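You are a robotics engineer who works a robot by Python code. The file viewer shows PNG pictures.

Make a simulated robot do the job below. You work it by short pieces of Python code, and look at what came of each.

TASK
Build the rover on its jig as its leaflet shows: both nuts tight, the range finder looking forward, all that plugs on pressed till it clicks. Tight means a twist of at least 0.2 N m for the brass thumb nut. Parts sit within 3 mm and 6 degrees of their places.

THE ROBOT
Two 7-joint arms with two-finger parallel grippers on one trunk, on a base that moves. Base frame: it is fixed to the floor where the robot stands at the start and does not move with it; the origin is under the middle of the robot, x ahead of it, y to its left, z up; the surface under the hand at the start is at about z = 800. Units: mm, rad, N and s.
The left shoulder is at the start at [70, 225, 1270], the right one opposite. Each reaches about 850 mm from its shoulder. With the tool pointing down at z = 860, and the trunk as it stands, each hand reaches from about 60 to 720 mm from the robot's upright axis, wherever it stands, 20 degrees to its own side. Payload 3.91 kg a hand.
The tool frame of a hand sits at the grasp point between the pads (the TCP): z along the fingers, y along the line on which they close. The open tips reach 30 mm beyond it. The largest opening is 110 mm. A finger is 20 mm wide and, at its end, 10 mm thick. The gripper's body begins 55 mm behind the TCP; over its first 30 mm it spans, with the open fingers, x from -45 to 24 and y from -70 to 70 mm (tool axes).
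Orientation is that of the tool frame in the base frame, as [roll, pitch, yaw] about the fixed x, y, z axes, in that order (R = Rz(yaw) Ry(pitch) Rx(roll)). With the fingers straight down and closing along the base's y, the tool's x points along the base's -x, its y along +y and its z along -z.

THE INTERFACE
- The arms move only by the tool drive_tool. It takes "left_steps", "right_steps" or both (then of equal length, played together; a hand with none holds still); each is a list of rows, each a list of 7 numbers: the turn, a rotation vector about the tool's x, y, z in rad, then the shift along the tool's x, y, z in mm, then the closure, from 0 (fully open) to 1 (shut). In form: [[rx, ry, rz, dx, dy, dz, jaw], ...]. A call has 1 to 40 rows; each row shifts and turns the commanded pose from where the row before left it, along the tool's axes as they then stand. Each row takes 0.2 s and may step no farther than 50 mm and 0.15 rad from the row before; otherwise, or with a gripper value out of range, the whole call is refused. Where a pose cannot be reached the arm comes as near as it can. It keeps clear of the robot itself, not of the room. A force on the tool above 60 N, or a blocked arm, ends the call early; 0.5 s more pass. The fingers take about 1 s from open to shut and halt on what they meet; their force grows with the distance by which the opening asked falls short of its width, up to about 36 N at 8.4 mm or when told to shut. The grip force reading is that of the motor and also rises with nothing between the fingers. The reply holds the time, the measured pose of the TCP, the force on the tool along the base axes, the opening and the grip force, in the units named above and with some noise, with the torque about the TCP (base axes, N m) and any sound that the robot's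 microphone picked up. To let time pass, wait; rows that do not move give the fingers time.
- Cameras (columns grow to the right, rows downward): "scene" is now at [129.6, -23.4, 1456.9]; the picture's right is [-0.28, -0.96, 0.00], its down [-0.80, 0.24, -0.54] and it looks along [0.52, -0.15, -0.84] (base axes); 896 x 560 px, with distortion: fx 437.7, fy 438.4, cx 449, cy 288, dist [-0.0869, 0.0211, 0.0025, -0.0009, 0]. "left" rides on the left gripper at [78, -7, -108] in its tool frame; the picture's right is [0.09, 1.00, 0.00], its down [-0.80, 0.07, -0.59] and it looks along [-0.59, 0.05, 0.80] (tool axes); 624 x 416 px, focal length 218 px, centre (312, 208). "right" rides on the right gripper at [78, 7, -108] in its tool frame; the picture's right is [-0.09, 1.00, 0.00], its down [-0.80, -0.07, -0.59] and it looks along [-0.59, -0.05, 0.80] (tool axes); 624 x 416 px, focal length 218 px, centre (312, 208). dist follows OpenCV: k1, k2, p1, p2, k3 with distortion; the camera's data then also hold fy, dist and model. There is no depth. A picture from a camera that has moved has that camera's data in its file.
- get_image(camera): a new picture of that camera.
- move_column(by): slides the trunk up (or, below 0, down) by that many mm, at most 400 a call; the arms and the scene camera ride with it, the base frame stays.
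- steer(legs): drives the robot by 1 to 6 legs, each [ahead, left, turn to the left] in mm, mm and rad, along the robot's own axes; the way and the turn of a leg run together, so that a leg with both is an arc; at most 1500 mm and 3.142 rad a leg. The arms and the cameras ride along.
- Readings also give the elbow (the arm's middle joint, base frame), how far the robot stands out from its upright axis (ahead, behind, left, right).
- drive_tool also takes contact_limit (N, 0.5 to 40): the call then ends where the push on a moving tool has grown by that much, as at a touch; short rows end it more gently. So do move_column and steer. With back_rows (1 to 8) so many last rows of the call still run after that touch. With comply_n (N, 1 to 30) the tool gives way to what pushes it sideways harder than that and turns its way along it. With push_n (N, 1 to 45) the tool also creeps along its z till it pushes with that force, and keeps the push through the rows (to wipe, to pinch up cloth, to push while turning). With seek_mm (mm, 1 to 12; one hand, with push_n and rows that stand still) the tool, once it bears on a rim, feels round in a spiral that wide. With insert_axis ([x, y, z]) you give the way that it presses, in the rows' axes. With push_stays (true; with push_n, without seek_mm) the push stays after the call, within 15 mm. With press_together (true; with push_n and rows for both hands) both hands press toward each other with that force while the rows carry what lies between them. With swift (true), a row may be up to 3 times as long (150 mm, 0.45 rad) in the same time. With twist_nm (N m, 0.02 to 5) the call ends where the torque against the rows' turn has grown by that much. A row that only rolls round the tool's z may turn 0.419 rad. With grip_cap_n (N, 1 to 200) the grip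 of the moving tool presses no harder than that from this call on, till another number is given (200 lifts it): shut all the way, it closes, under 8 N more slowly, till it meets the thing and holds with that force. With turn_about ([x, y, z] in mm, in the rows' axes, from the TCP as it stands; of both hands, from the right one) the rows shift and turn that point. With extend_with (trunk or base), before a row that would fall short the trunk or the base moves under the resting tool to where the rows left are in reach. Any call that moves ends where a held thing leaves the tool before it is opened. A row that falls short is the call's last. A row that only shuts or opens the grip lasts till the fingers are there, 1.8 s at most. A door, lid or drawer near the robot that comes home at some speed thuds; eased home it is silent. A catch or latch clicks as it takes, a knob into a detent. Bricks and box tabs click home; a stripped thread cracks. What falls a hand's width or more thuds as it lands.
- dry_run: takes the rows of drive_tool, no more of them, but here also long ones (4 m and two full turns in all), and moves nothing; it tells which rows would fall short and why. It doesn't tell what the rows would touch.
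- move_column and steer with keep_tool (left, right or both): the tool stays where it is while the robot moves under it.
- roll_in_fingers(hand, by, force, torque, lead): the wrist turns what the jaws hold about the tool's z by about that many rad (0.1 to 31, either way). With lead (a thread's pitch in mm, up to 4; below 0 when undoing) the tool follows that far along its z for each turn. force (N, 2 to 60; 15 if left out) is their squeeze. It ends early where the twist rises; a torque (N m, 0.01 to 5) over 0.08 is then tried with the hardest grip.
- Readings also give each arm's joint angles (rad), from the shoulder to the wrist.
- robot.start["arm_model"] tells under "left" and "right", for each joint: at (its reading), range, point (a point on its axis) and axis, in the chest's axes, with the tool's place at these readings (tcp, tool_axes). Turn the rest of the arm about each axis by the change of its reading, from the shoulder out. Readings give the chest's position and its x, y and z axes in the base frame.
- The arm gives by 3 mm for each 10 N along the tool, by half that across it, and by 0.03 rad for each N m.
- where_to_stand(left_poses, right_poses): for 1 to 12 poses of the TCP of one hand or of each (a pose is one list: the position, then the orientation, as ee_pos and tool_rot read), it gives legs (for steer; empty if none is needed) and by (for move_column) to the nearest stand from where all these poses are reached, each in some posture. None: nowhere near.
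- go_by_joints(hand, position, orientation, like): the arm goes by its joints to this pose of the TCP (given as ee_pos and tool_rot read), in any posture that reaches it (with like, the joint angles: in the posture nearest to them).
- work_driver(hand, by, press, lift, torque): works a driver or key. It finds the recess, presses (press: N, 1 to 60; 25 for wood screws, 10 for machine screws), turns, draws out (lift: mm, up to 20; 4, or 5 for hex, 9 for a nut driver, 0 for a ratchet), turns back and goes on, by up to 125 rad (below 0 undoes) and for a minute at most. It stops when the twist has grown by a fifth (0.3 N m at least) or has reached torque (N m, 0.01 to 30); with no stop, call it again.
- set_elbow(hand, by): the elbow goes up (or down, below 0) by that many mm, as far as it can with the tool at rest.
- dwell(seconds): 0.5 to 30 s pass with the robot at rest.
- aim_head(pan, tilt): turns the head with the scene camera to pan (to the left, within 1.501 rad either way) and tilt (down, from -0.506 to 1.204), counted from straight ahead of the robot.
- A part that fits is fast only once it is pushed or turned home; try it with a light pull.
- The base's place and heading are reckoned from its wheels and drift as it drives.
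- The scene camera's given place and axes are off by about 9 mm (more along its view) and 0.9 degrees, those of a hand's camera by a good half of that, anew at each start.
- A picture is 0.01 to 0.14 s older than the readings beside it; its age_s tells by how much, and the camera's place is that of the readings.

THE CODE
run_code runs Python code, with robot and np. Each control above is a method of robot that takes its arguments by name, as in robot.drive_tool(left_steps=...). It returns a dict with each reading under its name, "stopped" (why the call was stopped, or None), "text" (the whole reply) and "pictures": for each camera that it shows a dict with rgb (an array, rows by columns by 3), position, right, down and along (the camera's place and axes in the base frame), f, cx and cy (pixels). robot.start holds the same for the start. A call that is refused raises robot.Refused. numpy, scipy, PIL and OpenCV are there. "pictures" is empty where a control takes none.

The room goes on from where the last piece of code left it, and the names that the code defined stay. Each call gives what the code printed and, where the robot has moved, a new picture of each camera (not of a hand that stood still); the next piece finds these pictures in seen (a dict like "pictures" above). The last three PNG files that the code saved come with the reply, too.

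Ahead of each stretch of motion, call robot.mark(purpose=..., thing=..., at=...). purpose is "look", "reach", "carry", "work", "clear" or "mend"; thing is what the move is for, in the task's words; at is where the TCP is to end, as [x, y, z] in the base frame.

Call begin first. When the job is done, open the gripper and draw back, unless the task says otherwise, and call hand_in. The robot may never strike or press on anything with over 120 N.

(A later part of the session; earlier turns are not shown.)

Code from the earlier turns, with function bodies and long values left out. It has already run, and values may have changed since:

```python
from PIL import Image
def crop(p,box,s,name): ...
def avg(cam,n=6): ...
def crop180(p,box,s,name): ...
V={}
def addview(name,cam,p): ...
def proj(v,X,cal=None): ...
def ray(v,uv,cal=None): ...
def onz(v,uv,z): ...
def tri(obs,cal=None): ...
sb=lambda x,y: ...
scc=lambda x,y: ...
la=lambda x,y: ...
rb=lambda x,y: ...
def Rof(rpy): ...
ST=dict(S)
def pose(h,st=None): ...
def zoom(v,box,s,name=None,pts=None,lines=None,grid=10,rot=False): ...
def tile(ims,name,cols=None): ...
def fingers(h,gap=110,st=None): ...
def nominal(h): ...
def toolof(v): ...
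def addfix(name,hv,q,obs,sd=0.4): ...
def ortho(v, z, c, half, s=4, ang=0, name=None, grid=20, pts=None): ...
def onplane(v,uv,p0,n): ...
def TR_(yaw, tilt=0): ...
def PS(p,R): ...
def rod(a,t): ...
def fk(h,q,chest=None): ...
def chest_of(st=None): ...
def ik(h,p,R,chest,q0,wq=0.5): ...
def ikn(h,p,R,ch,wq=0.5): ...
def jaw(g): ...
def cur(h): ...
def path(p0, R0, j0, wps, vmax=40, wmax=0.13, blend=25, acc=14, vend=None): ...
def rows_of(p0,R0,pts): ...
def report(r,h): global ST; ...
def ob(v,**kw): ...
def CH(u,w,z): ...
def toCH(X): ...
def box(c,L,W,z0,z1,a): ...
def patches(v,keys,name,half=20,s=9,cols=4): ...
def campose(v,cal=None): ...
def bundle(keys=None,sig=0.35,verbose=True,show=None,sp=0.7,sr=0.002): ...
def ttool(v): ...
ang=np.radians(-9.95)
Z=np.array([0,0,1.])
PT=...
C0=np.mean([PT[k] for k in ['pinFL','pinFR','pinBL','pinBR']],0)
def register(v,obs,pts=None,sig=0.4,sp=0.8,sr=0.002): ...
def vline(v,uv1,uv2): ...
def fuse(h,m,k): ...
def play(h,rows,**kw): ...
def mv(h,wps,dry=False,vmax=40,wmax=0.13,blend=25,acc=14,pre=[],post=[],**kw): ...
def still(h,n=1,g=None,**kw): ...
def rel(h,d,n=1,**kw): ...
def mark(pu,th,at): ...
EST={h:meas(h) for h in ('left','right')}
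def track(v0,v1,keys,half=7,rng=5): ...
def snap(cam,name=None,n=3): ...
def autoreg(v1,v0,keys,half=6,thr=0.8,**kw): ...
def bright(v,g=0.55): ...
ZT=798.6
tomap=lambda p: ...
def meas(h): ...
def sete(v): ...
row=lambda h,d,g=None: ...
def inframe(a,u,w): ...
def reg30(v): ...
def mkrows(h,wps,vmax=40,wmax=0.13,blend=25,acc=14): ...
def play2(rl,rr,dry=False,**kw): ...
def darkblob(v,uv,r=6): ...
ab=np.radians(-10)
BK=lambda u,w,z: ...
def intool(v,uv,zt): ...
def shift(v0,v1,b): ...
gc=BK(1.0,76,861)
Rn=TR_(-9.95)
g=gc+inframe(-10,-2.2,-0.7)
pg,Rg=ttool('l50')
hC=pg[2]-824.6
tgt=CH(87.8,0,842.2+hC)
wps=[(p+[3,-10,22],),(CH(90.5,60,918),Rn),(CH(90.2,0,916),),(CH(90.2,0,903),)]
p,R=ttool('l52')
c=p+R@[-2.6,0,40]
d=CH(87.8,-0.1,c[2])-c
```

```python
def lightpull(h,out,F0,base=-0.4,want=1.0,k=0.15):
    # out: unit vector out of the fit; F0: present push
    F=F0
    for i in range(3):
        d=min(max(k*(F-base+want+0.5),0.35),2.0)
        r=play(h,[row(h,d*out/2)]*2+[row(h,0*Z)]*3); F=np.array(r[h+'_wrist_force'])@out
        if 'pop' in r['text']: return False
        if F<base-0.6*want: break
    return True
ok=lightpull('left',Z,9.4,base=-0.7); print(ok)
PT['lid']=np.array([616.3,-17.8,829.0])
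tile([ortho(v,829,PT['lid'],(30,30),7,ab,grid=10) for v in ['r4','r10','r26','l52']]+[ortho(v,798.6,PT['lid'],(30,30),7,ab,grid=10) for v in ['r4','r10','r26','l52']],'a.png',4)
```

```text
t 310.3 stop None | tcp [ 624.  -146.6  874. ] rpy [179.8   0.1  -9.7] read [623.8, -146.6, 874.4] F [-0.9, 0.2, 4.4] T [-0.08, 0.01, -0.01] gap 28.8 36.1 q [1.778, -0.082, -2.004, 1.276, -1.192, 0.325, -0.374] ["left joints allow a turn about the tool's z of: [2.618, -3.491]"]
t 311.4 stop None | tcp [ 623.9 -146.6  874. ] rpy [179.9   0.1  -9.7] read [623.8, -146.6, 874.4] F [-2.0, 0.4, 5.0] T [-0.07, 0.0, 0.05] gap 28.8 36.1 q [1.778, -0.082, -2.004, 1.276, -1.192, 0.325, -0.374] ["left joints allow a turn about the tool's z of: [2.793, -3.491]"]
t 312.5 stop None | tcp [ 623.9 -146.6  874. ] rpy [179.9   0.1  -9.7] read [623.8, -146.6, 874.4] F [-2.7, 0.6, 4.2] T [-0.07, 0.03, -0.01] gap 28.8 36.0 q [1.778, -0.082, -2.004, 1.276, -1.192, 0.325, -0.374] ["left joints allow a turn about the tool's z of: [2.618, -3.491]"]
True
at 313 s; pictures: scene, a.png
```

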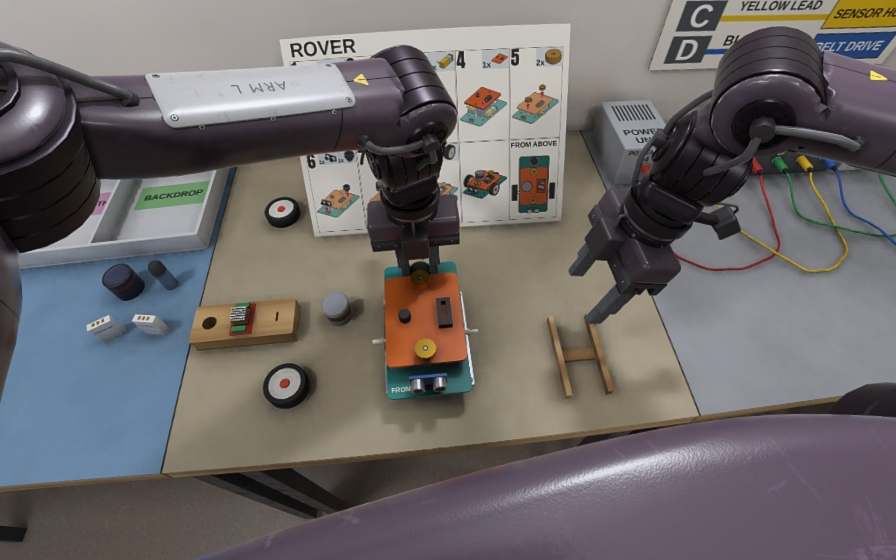

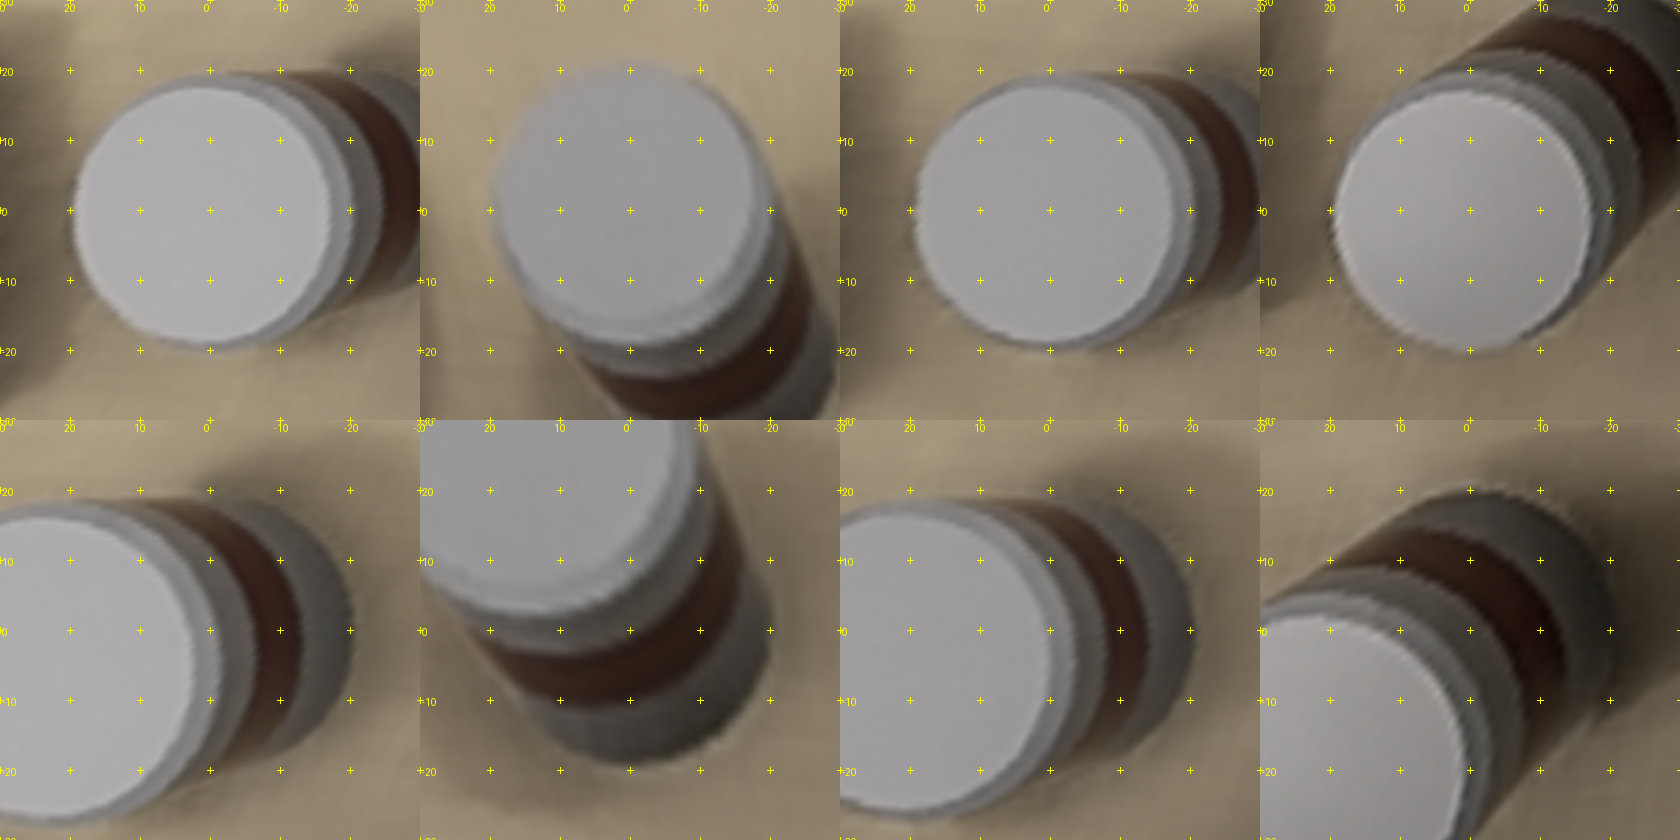

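```python
EST['left']=meas('left'); p,R=EST['left']; gl=np.array([616.2,-17.8,843.0])
wps=[(p+[0,0,25],None,40),(p+[0,0,42],),(gl+[0,-15,65],Rn,56),(gl+[0,0,45],),(gl+[0,0,27],)]
if mv('left',wps+[(gl,)],blend=25,dry=True):
    mark('clear','caster',p+42*Z); still('left',1,40)
    mark('reach','scanner',gl); mv('left',wps,blend=25,vmax=30,acc=10)
    snap('left','l54'); snap('scene','s54'); print(EST['left'][0],gl)
    tile([ortho('l54',830,gl,(30,30),9,ab,grid=5),zoom(bright('l54',.8),(400,120,624,330),4)],'a.png')
```

```text
9 every row is in reach
t 314.4 stop None | tcp [ 622.5 -146.3  873.8] rpy [179.9   0.2  -9.8] read [623.5, -146.4, 874.3] F [-0.1, -0.1, -0.5] T [0.01, -0.03, 0.03] gap 40.6 0.1 q [1.78, -0.08, -2.002, 1.279, -1.194, 0.325, -0.372] ["left joints allow a turn about the tool's z of: [2.793, -3.491]"]
t 316.8 stop None | tcp [614.4 -15.5 868.5] rpy [-179.6    0.    -9.7] read [615.2, -14.4, 868.1] F [-1.0, -0.6, -0.9] T [0.0, -0.03, 0.01] gap 55.4 0.1 q [1.829, 0.319, -2.054, 1.635, -1.159, 0.213, -0.447] ["left joints allow a turn about the tool's z of: [2.793, -3.491]"]
[616.18 -17.64 869.58] [616.2 -17.8 843. ]
at 317 s; pictures: scene, left, a.png
```

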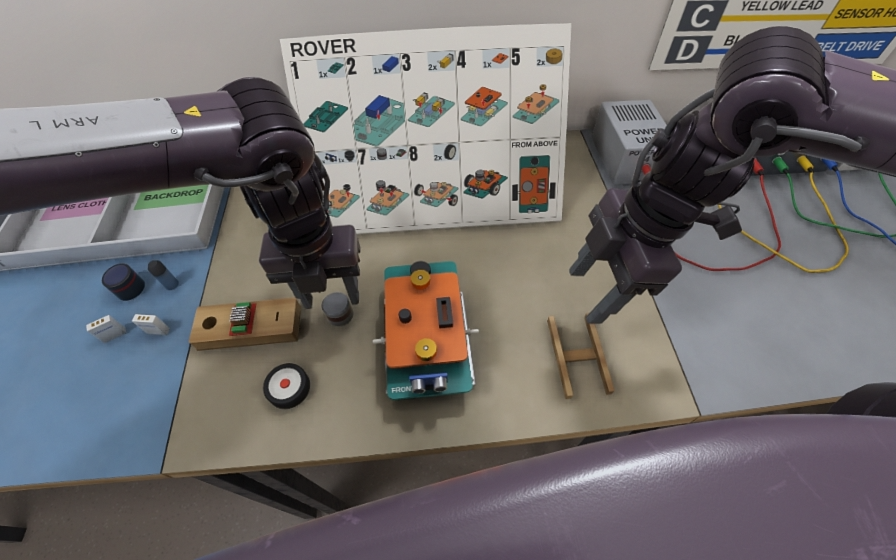

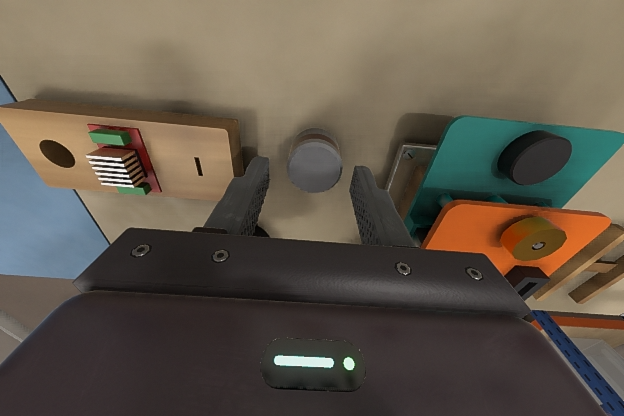

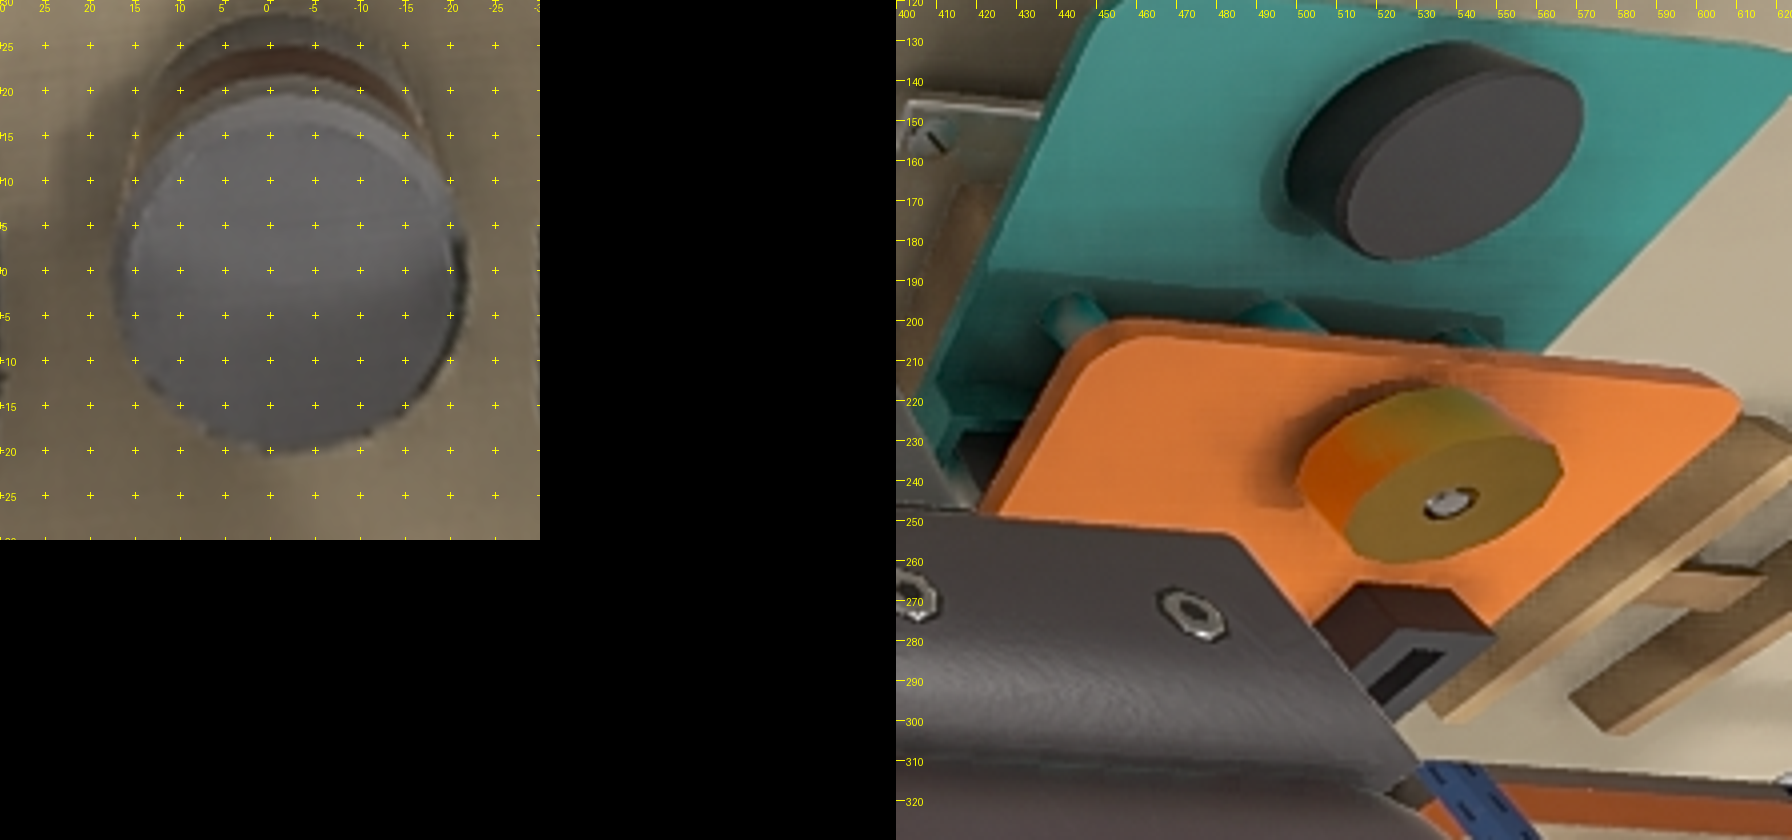

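```python
EST['left']=(EST['left'][0]-inframe(-10,-1.6,-2.2),EST['left'][1])
r=mv('left',[(gl+14*Z,Rn),(gl,)],vmax=8,acc=6,blend=8,contact_limit=6)
still('left',1,0)
snap('left','l55'); pg,Rg=ttool('l55'); print(pg); hL=meas('left')[0][2]-ZT; print(hL)
tgt=CH(0,23.7,869.4+hL); mark('carry','scanner',tgt)
p,R=EST['left']
wps=[(p+[0,0,50],),(p+[-10,-10,95],),(CH(0,40,944),),(CH(0,23.7,942),),(CH(0,23.7,881.2+hL+4.5),)]
if 35<ST['left_finger_gap']<43 and mv('left',wps,blend=25,dry=True):
    mv('left',wps,blend=25,vmax=30,acc=10,post=[[0,0,0,0,0,0,1.0]])
    snap('left','l56'); snap('scene','s56'); snap('right','r56'); print(toCH(EST['left'][0]))
    tile([ortho('l55',830,pg,(30,30),9,ab,grid=5),zoom(bright('l56',.8),(230,70,420,250),5,pts=[PT['studB'],PT['studF'],PT['post'],PT['dsock']])],'a.png')
    zoom(bright('s56',.7),(365,265,470,370),8,'b.png',pts=[PT['studF'],PT['post'],PT['dsock']])
register('l38',dict(studB=(311.7,181.2),studF=(137,87.5)),sp=1.5)
tile([ortho(v,z,C0,(30,45),6.5,ang,grid=5) for z in (881.2,869.4) for v in ['l37','l38','l42']],'c.png',3)
```

```text
t 318.3 stop None | tcp [613.6 -17.3 843.3] rpy [-179.7   -0.1   -9.8] read [612.9, -16.0, 843.6] F [0.2, -0.9, 0.6] T [-0.04, 0.01, 0.02] gap 55.4 0.1 q [1.777, 0.3, -2.075, 1.609, -1.124, 0.175, -0.45] ["left joints allow a turn about the tool's z of: [2.793, -3.491]"]
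t 319.5 stop None | tcp [613.6 -17.2 843.1] rpy [-179.8   -0.1  -10.1] read [612.9, -16.0, 843.5] F [-1.0, 0.4, 1.4] T [0.05, 0.04, -0.01] gap 38.3 35.9 q [1.777, 0.304, -2.075, 1.609, -1.122, 0.175, -0.457] ["left joints allow a turn about the tool's z of: [2.793, -3.491]"]
[615.28 -18.49 843.48]
45.178703331061456
8 every row is in reach
t 321.9 stop None | tcp [ 539.7 -105.4  930. ] rpy [-180.    -0.   -10.1] read [538.4, -104.3, 928.2] F [-0.2, 0.0, 0.2] T [-0.03, 0.03, 0.0] gap 38.3 35.9 q [1.951, 0.145, -1.909, 1.791, -1.215, 0.3, -0.117] ["left joints allow a turn about the tool's z of: [3.316, -3.142]"]
[ -0.28  24.52 930.43]
l38 e [-0.01 -0.03 -0.19] [-0.69  0.31 -0.5 ] res [0.2 0.2] tool in CH [ 50.77   0.52 906.7 ] [-179.84    0.69  106.31]
at 322 s; pictures: scene, left, a.png, b.png, c.png
```

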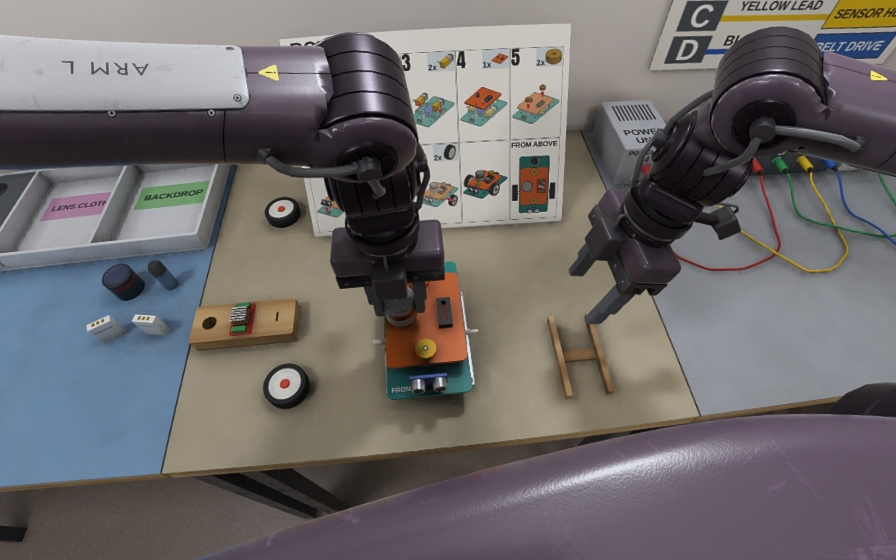

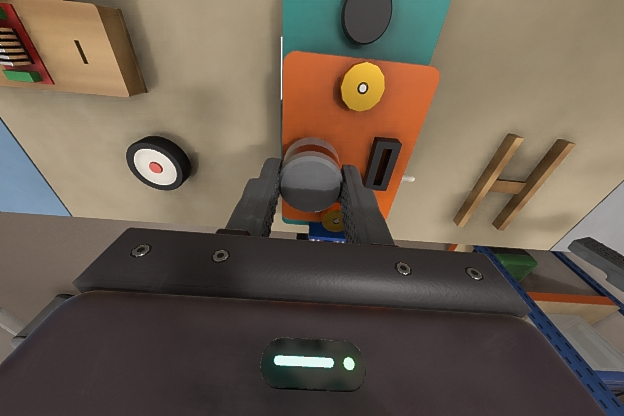

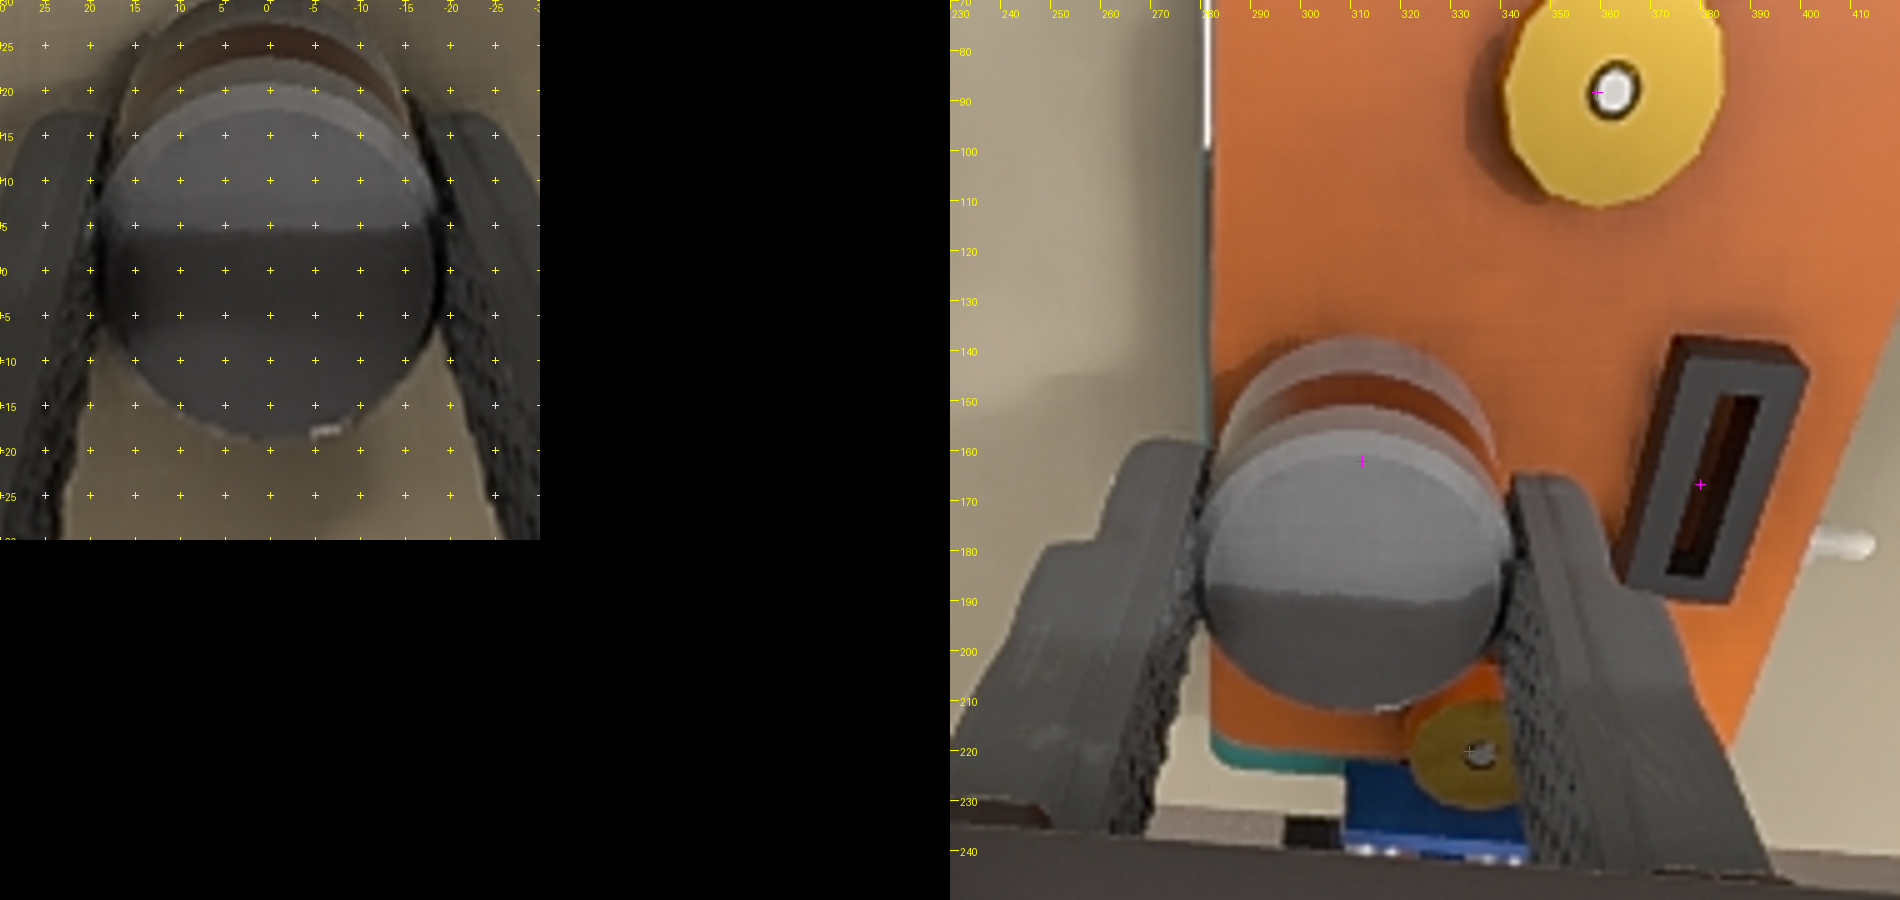

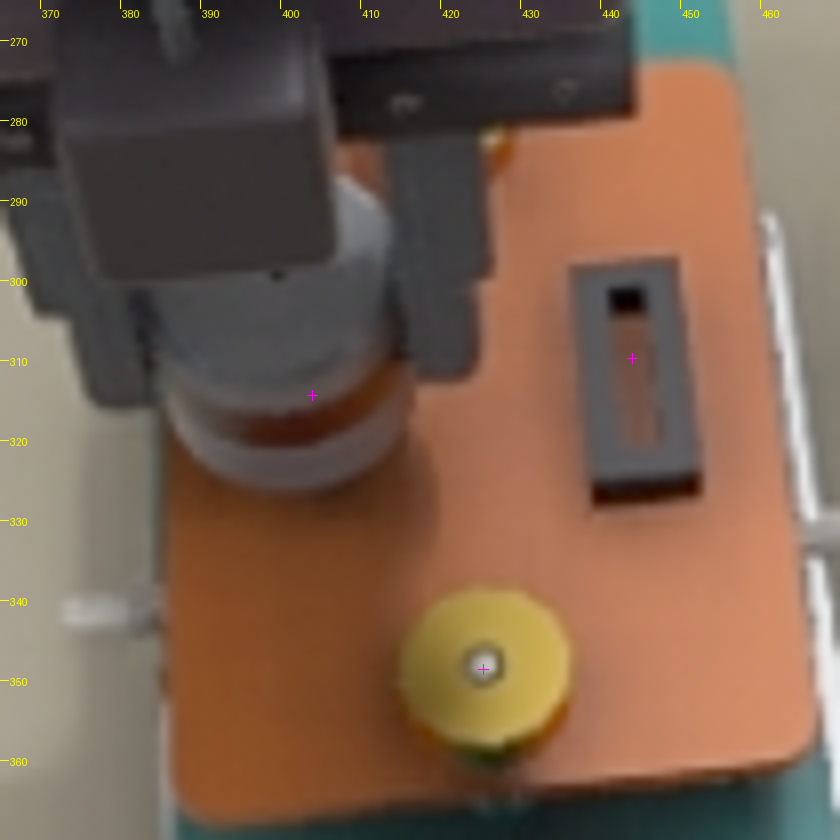

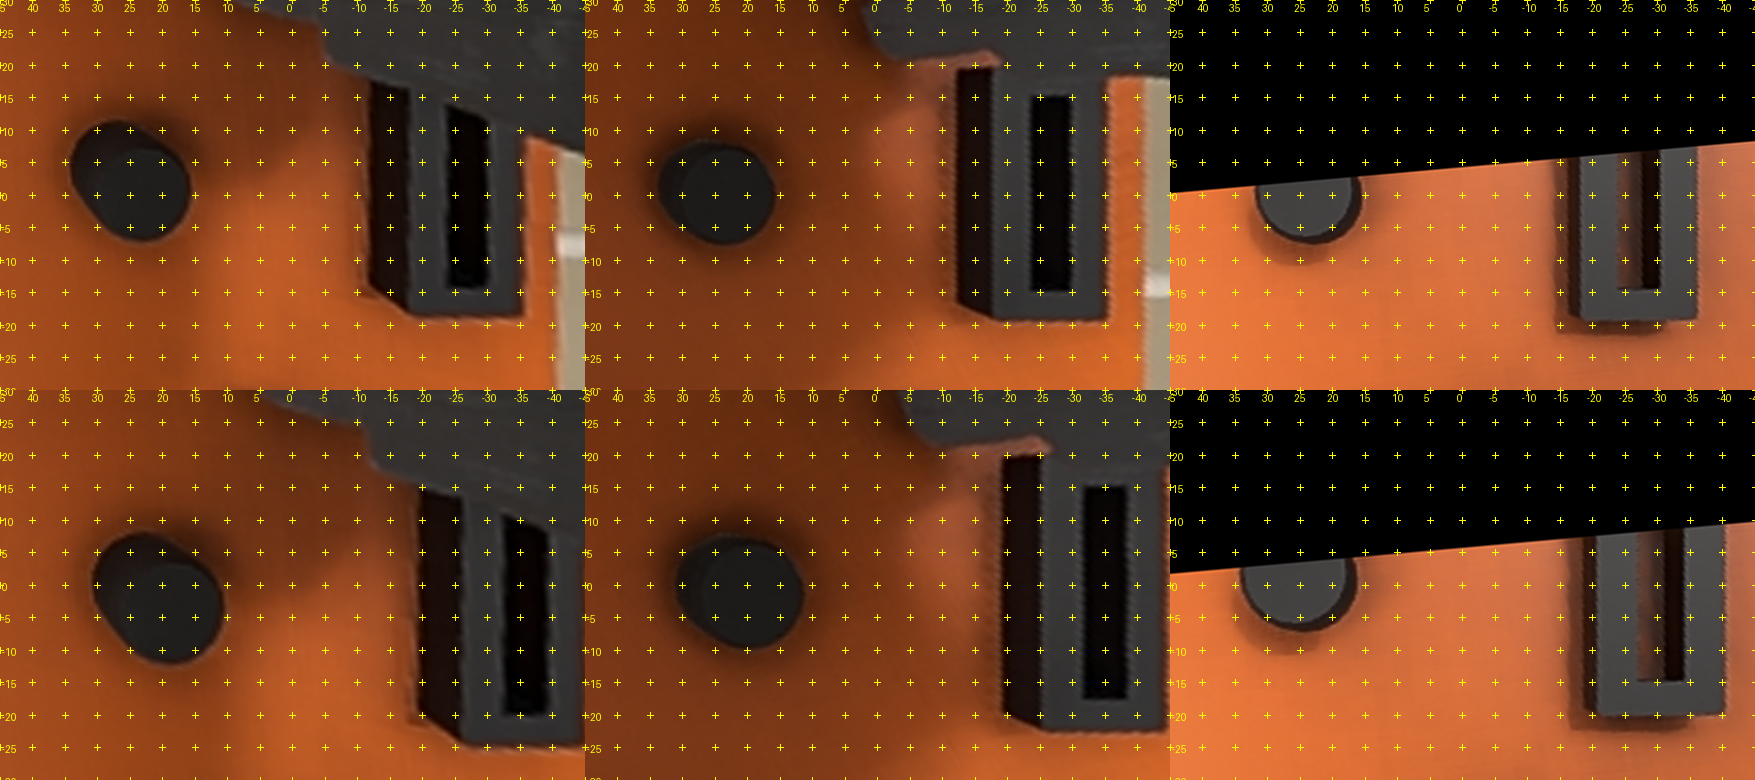

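```python
PT['post']=CH(0.3,23.4,881.2); PT['dsock']=CH(0.4,-26.9,881.2)
register('l56',dict(studB=(362.9,87.9),studF=(336.2,220.6),dsock=(382.4,168.0)),sp=1.3)
p,R=ttool('l56'); c=p+R@[-0.2,0,45]; print(toCH(c)); d=CH(0.3,23.4,c[2])-c; fuse('left',(p,R),0.8)
assert np.linalg.norm(d)<4.5
mark('work','scanner',CH(0.4,23.4,914.5))
r=play('left',[row('left',0.85*d-1*Z)]+[row('left',-1.5*Z)]*13,contact_limit=10)
snap('left','l57'); snap('scene','s57'); p,R=autoreg('l57','l56',['studB','dsock'],12,sp=1.2); print(toCH(p+R@[-0.2,0,45]))
zoom(bright('s57',.7),(365,265,470,370),8,'b.png',pts=[PT['studF'],PT['post'],PT['dsock']])
```

```text
l56 e [ 0.06 -0.04 -0.04] [ 0.46 -1.34 -0.44] res [0.2 0.1 0.4] tool in CH [ -0.89  26.35 929.56] [-179.9    -0.03  -10.19]
[ -1.07  26.43 884.56]
t 323.9 stop stopped in row 8 (left hand): the force on the tool changed by as much as was asked; the commanded pose now lies on the row's line, as far along as the tool got | tcp [ 539.9 -110.4  928.2] rpy [-179.9   -0.1  -10.1] read [539.5, -109.3, 926.2] F [0.2, -0.5, -0.9] T [-0.03, 0.02, -0.02] gap 38.3 35.9 q [1.943, 0.131, -1.911, 1.777, -1.213, 0.295, -0.119] ["left joints allow a turn about the tool's z of: [3.316, -3.142]", "stopped in row 8 (left hand): the force on the tool changed by as much as was asked; the commanded pose now lies on the row's line, as far along as the tool got"]
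l57 e [-0.   -0.01 -0.22] [1.54 0.79 1.97] res [0.8 1.9] tool in CH [  0.86  23.75 930.13] [-179.9    -0.11  -10.3 ]
[  0.75  23.83 885.13]
at 324 s; pictures: scene, left, b.png
```

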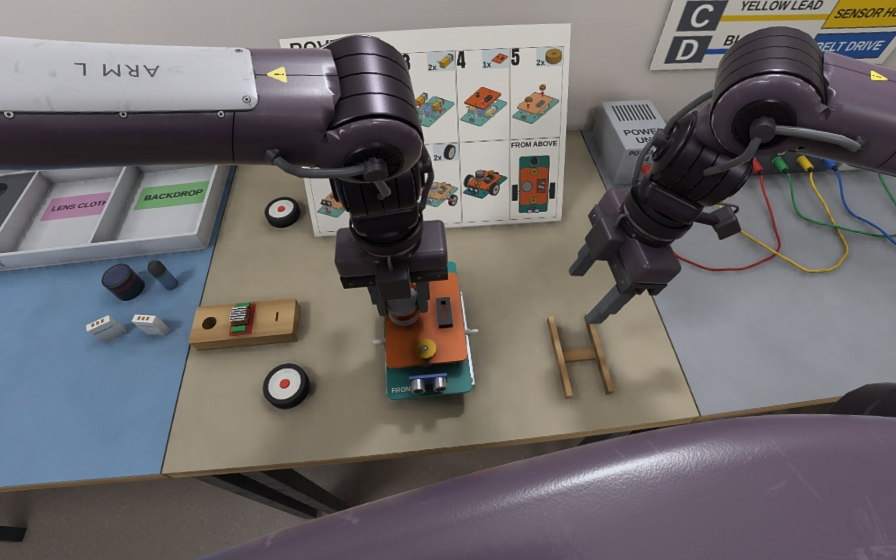

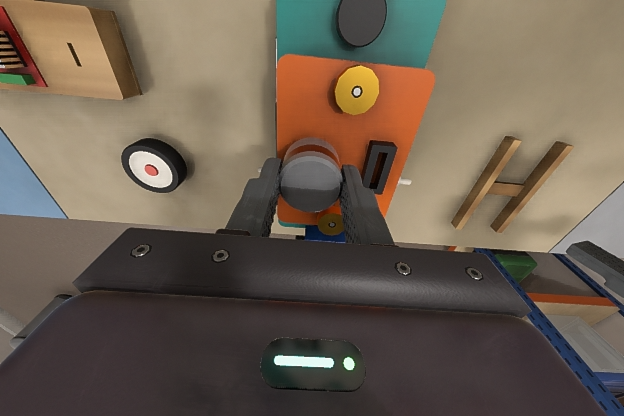

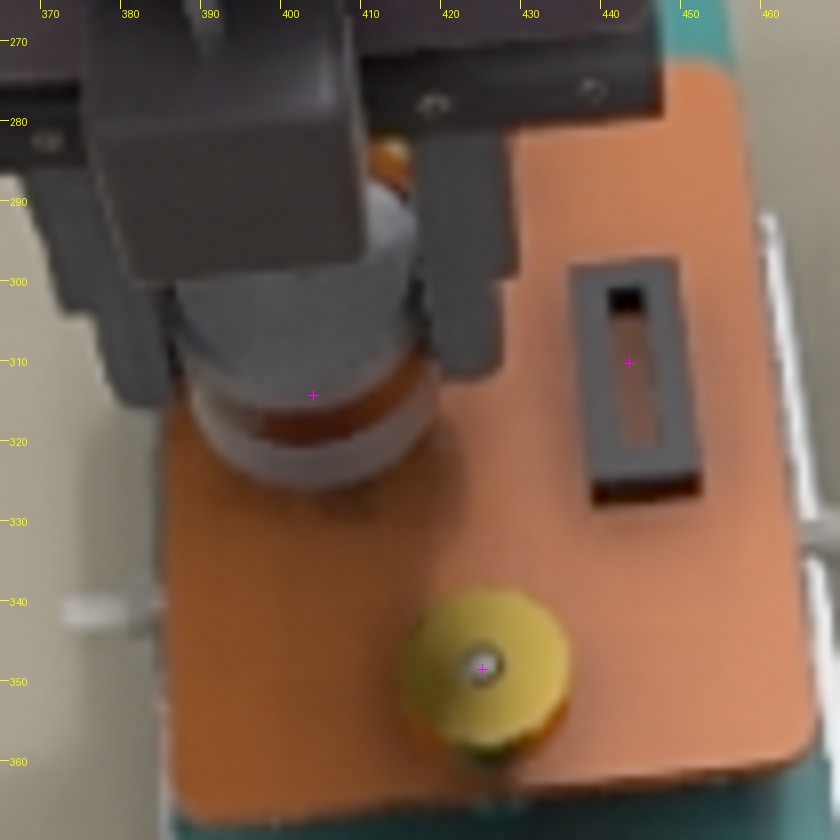

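```python
def reg56(v):
    sete(v); t=track('l56',v,['studB'],10); t.update(track('l56',v,['studF'],5)); t.update(track('l56',v,['dsock'],20)); 
    X=onz('l56',(156,168),818.4); PT['_w']=X; t.update(track('l56',v,['_w'],12))
    register(v,{k:tuple(proj(v,PT[k]+d)) for k,(d,m) in t.items()},sp=1.3); p,R=ttool(v); c=toCH(p+R@[-0.2,0,45]); print(c); return c
reg56('l57')
autoreg('s57','s49',['studF','dsock'],12) if False else None
register('s57',dict(studF=(425.3,347.9),wh1=(284.6,383.5)),sp=1.5)
p,R=ttool('l57')
tile([ortho(bright('s57',.6),881.8,PT['post'],(30,30),9,ang,grid=5),ortho(bright('l57',.6),881.8,PT['post'],(30,30),9,ang,grid=5),ortho('l57',p[2]-13.5,PT['post'],(30,30),9,ang,grid=5)],'a.png')
register('s49',dict(studF=(426.6,348.5),studB=(421,278)),sp=1.5); ortho('s49',881.2,C0,(30,45),9,ang,'b.png',grid=5)
```

```text
l57 e [-0.01 -0.03 -0.13] [ 1.17 -0.11 -1.59] res [0.2 0.3 0.5 0.1] tool in CH [  0.65  22.8  926.56] [-179.91   -0.12  -10.21]
[  0.55  22.87 881.56]
s57 e [ 0.07  0.04 -0.2 ] [ 0.61 -1.47 -0.46] res [0.2 0.2] tool in CH [-551.37   38.14    0.  ] [0. 0. 0.]
s49 e [ 0.05  0.05 -0.17] [ 1.08 -1.33 -0.69] res [0.1 0.1] tool in CH [-551.37   38.14    0.  ] [0. 0. 0.]
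at 324 s; pictures: a.png, b.png
```

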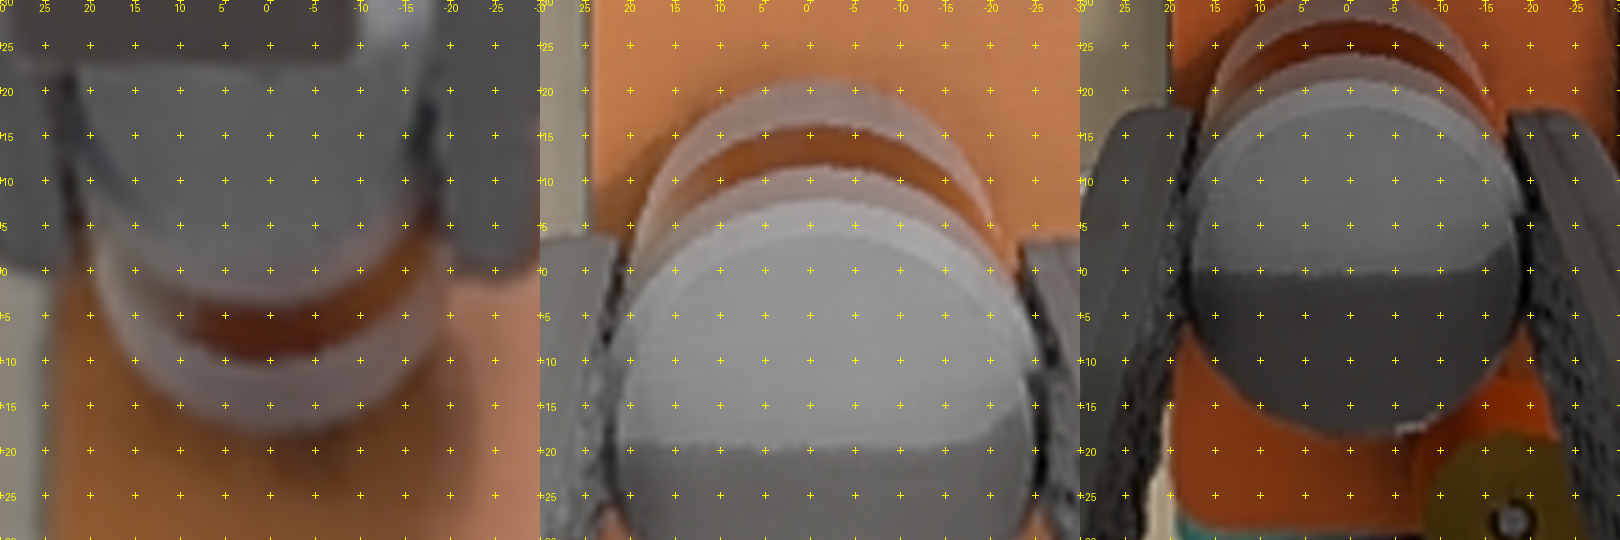

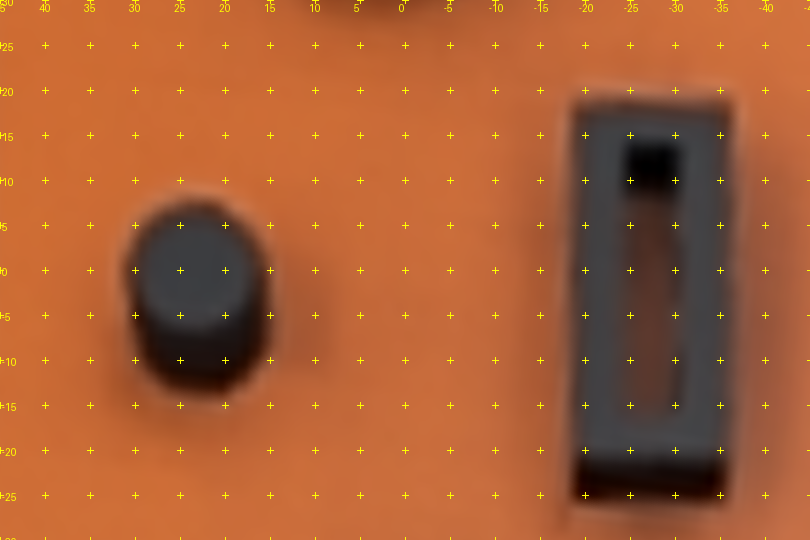

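```python
snap('left','l58'); snap('scene','s58'); snap('right','r58')
Image.fromarray(V['l58']['rgb']).resize((1248,832),Image.BICUBIC).save('a.png')
Image.fromarray(V['s58']['rgb']).resize((1792,1120),Image.BICUBIC).save('b.png')
Image.fromarray(V['r58']['rgb']).resize((1248,832),Image.BICUBIC).save('c.png')
print(list(V.keys()))
```

```text
['s0', 'l0', 'r0', 'r1', 's1', 'l1', 'r2', 'r3', 'r4', 's4', 'lf', 'rf', 'r5', 'r6', 'r7', 's7', 'l7', 'r8', 'l8', 's8', 'r9', 'r10', 'r11', 'r12', 'r13', 's14', 'l14', 'r14', 'r15', 'l15', 's15', 'r16', 'r17', 'r18', 's18', 'l18', '_b', 'r19', 's19', 'r20', 's20', 'r21', 's21', 's22', 'r22', 'r23', 'r24', 's24', 'r25', 'r26', 's26', 'l26', 'r27', 's27', 'r28', 's28', 'l28', 'r29', 'r30', 's30', 'r31', 's31', 'r32', 'r33', 's33', 'l33', 'l34', 'r34', 's34', 'l35', 'l36', 's36', 'l37', 'l38', 's38', 'l39', 's39', 'l40', 'l41', 's41', 'l42', 's42', 'r42', 'l43', 'l44', 'r44', 'l45', 'r45', 'l46', 'l47', 'r47', 'l48', 'l49', 's49', 'l50', 'l51', 's51', 'l52', 's52', 'r52', 'l53', 's53', 'r53', 'l54', 's54', 'l55', 'l56', 's56', 'r56', 'l57', 's57', 'l58', 's58', 'r58']
at 324 s; pictures: a.png, b.png, c.png
```

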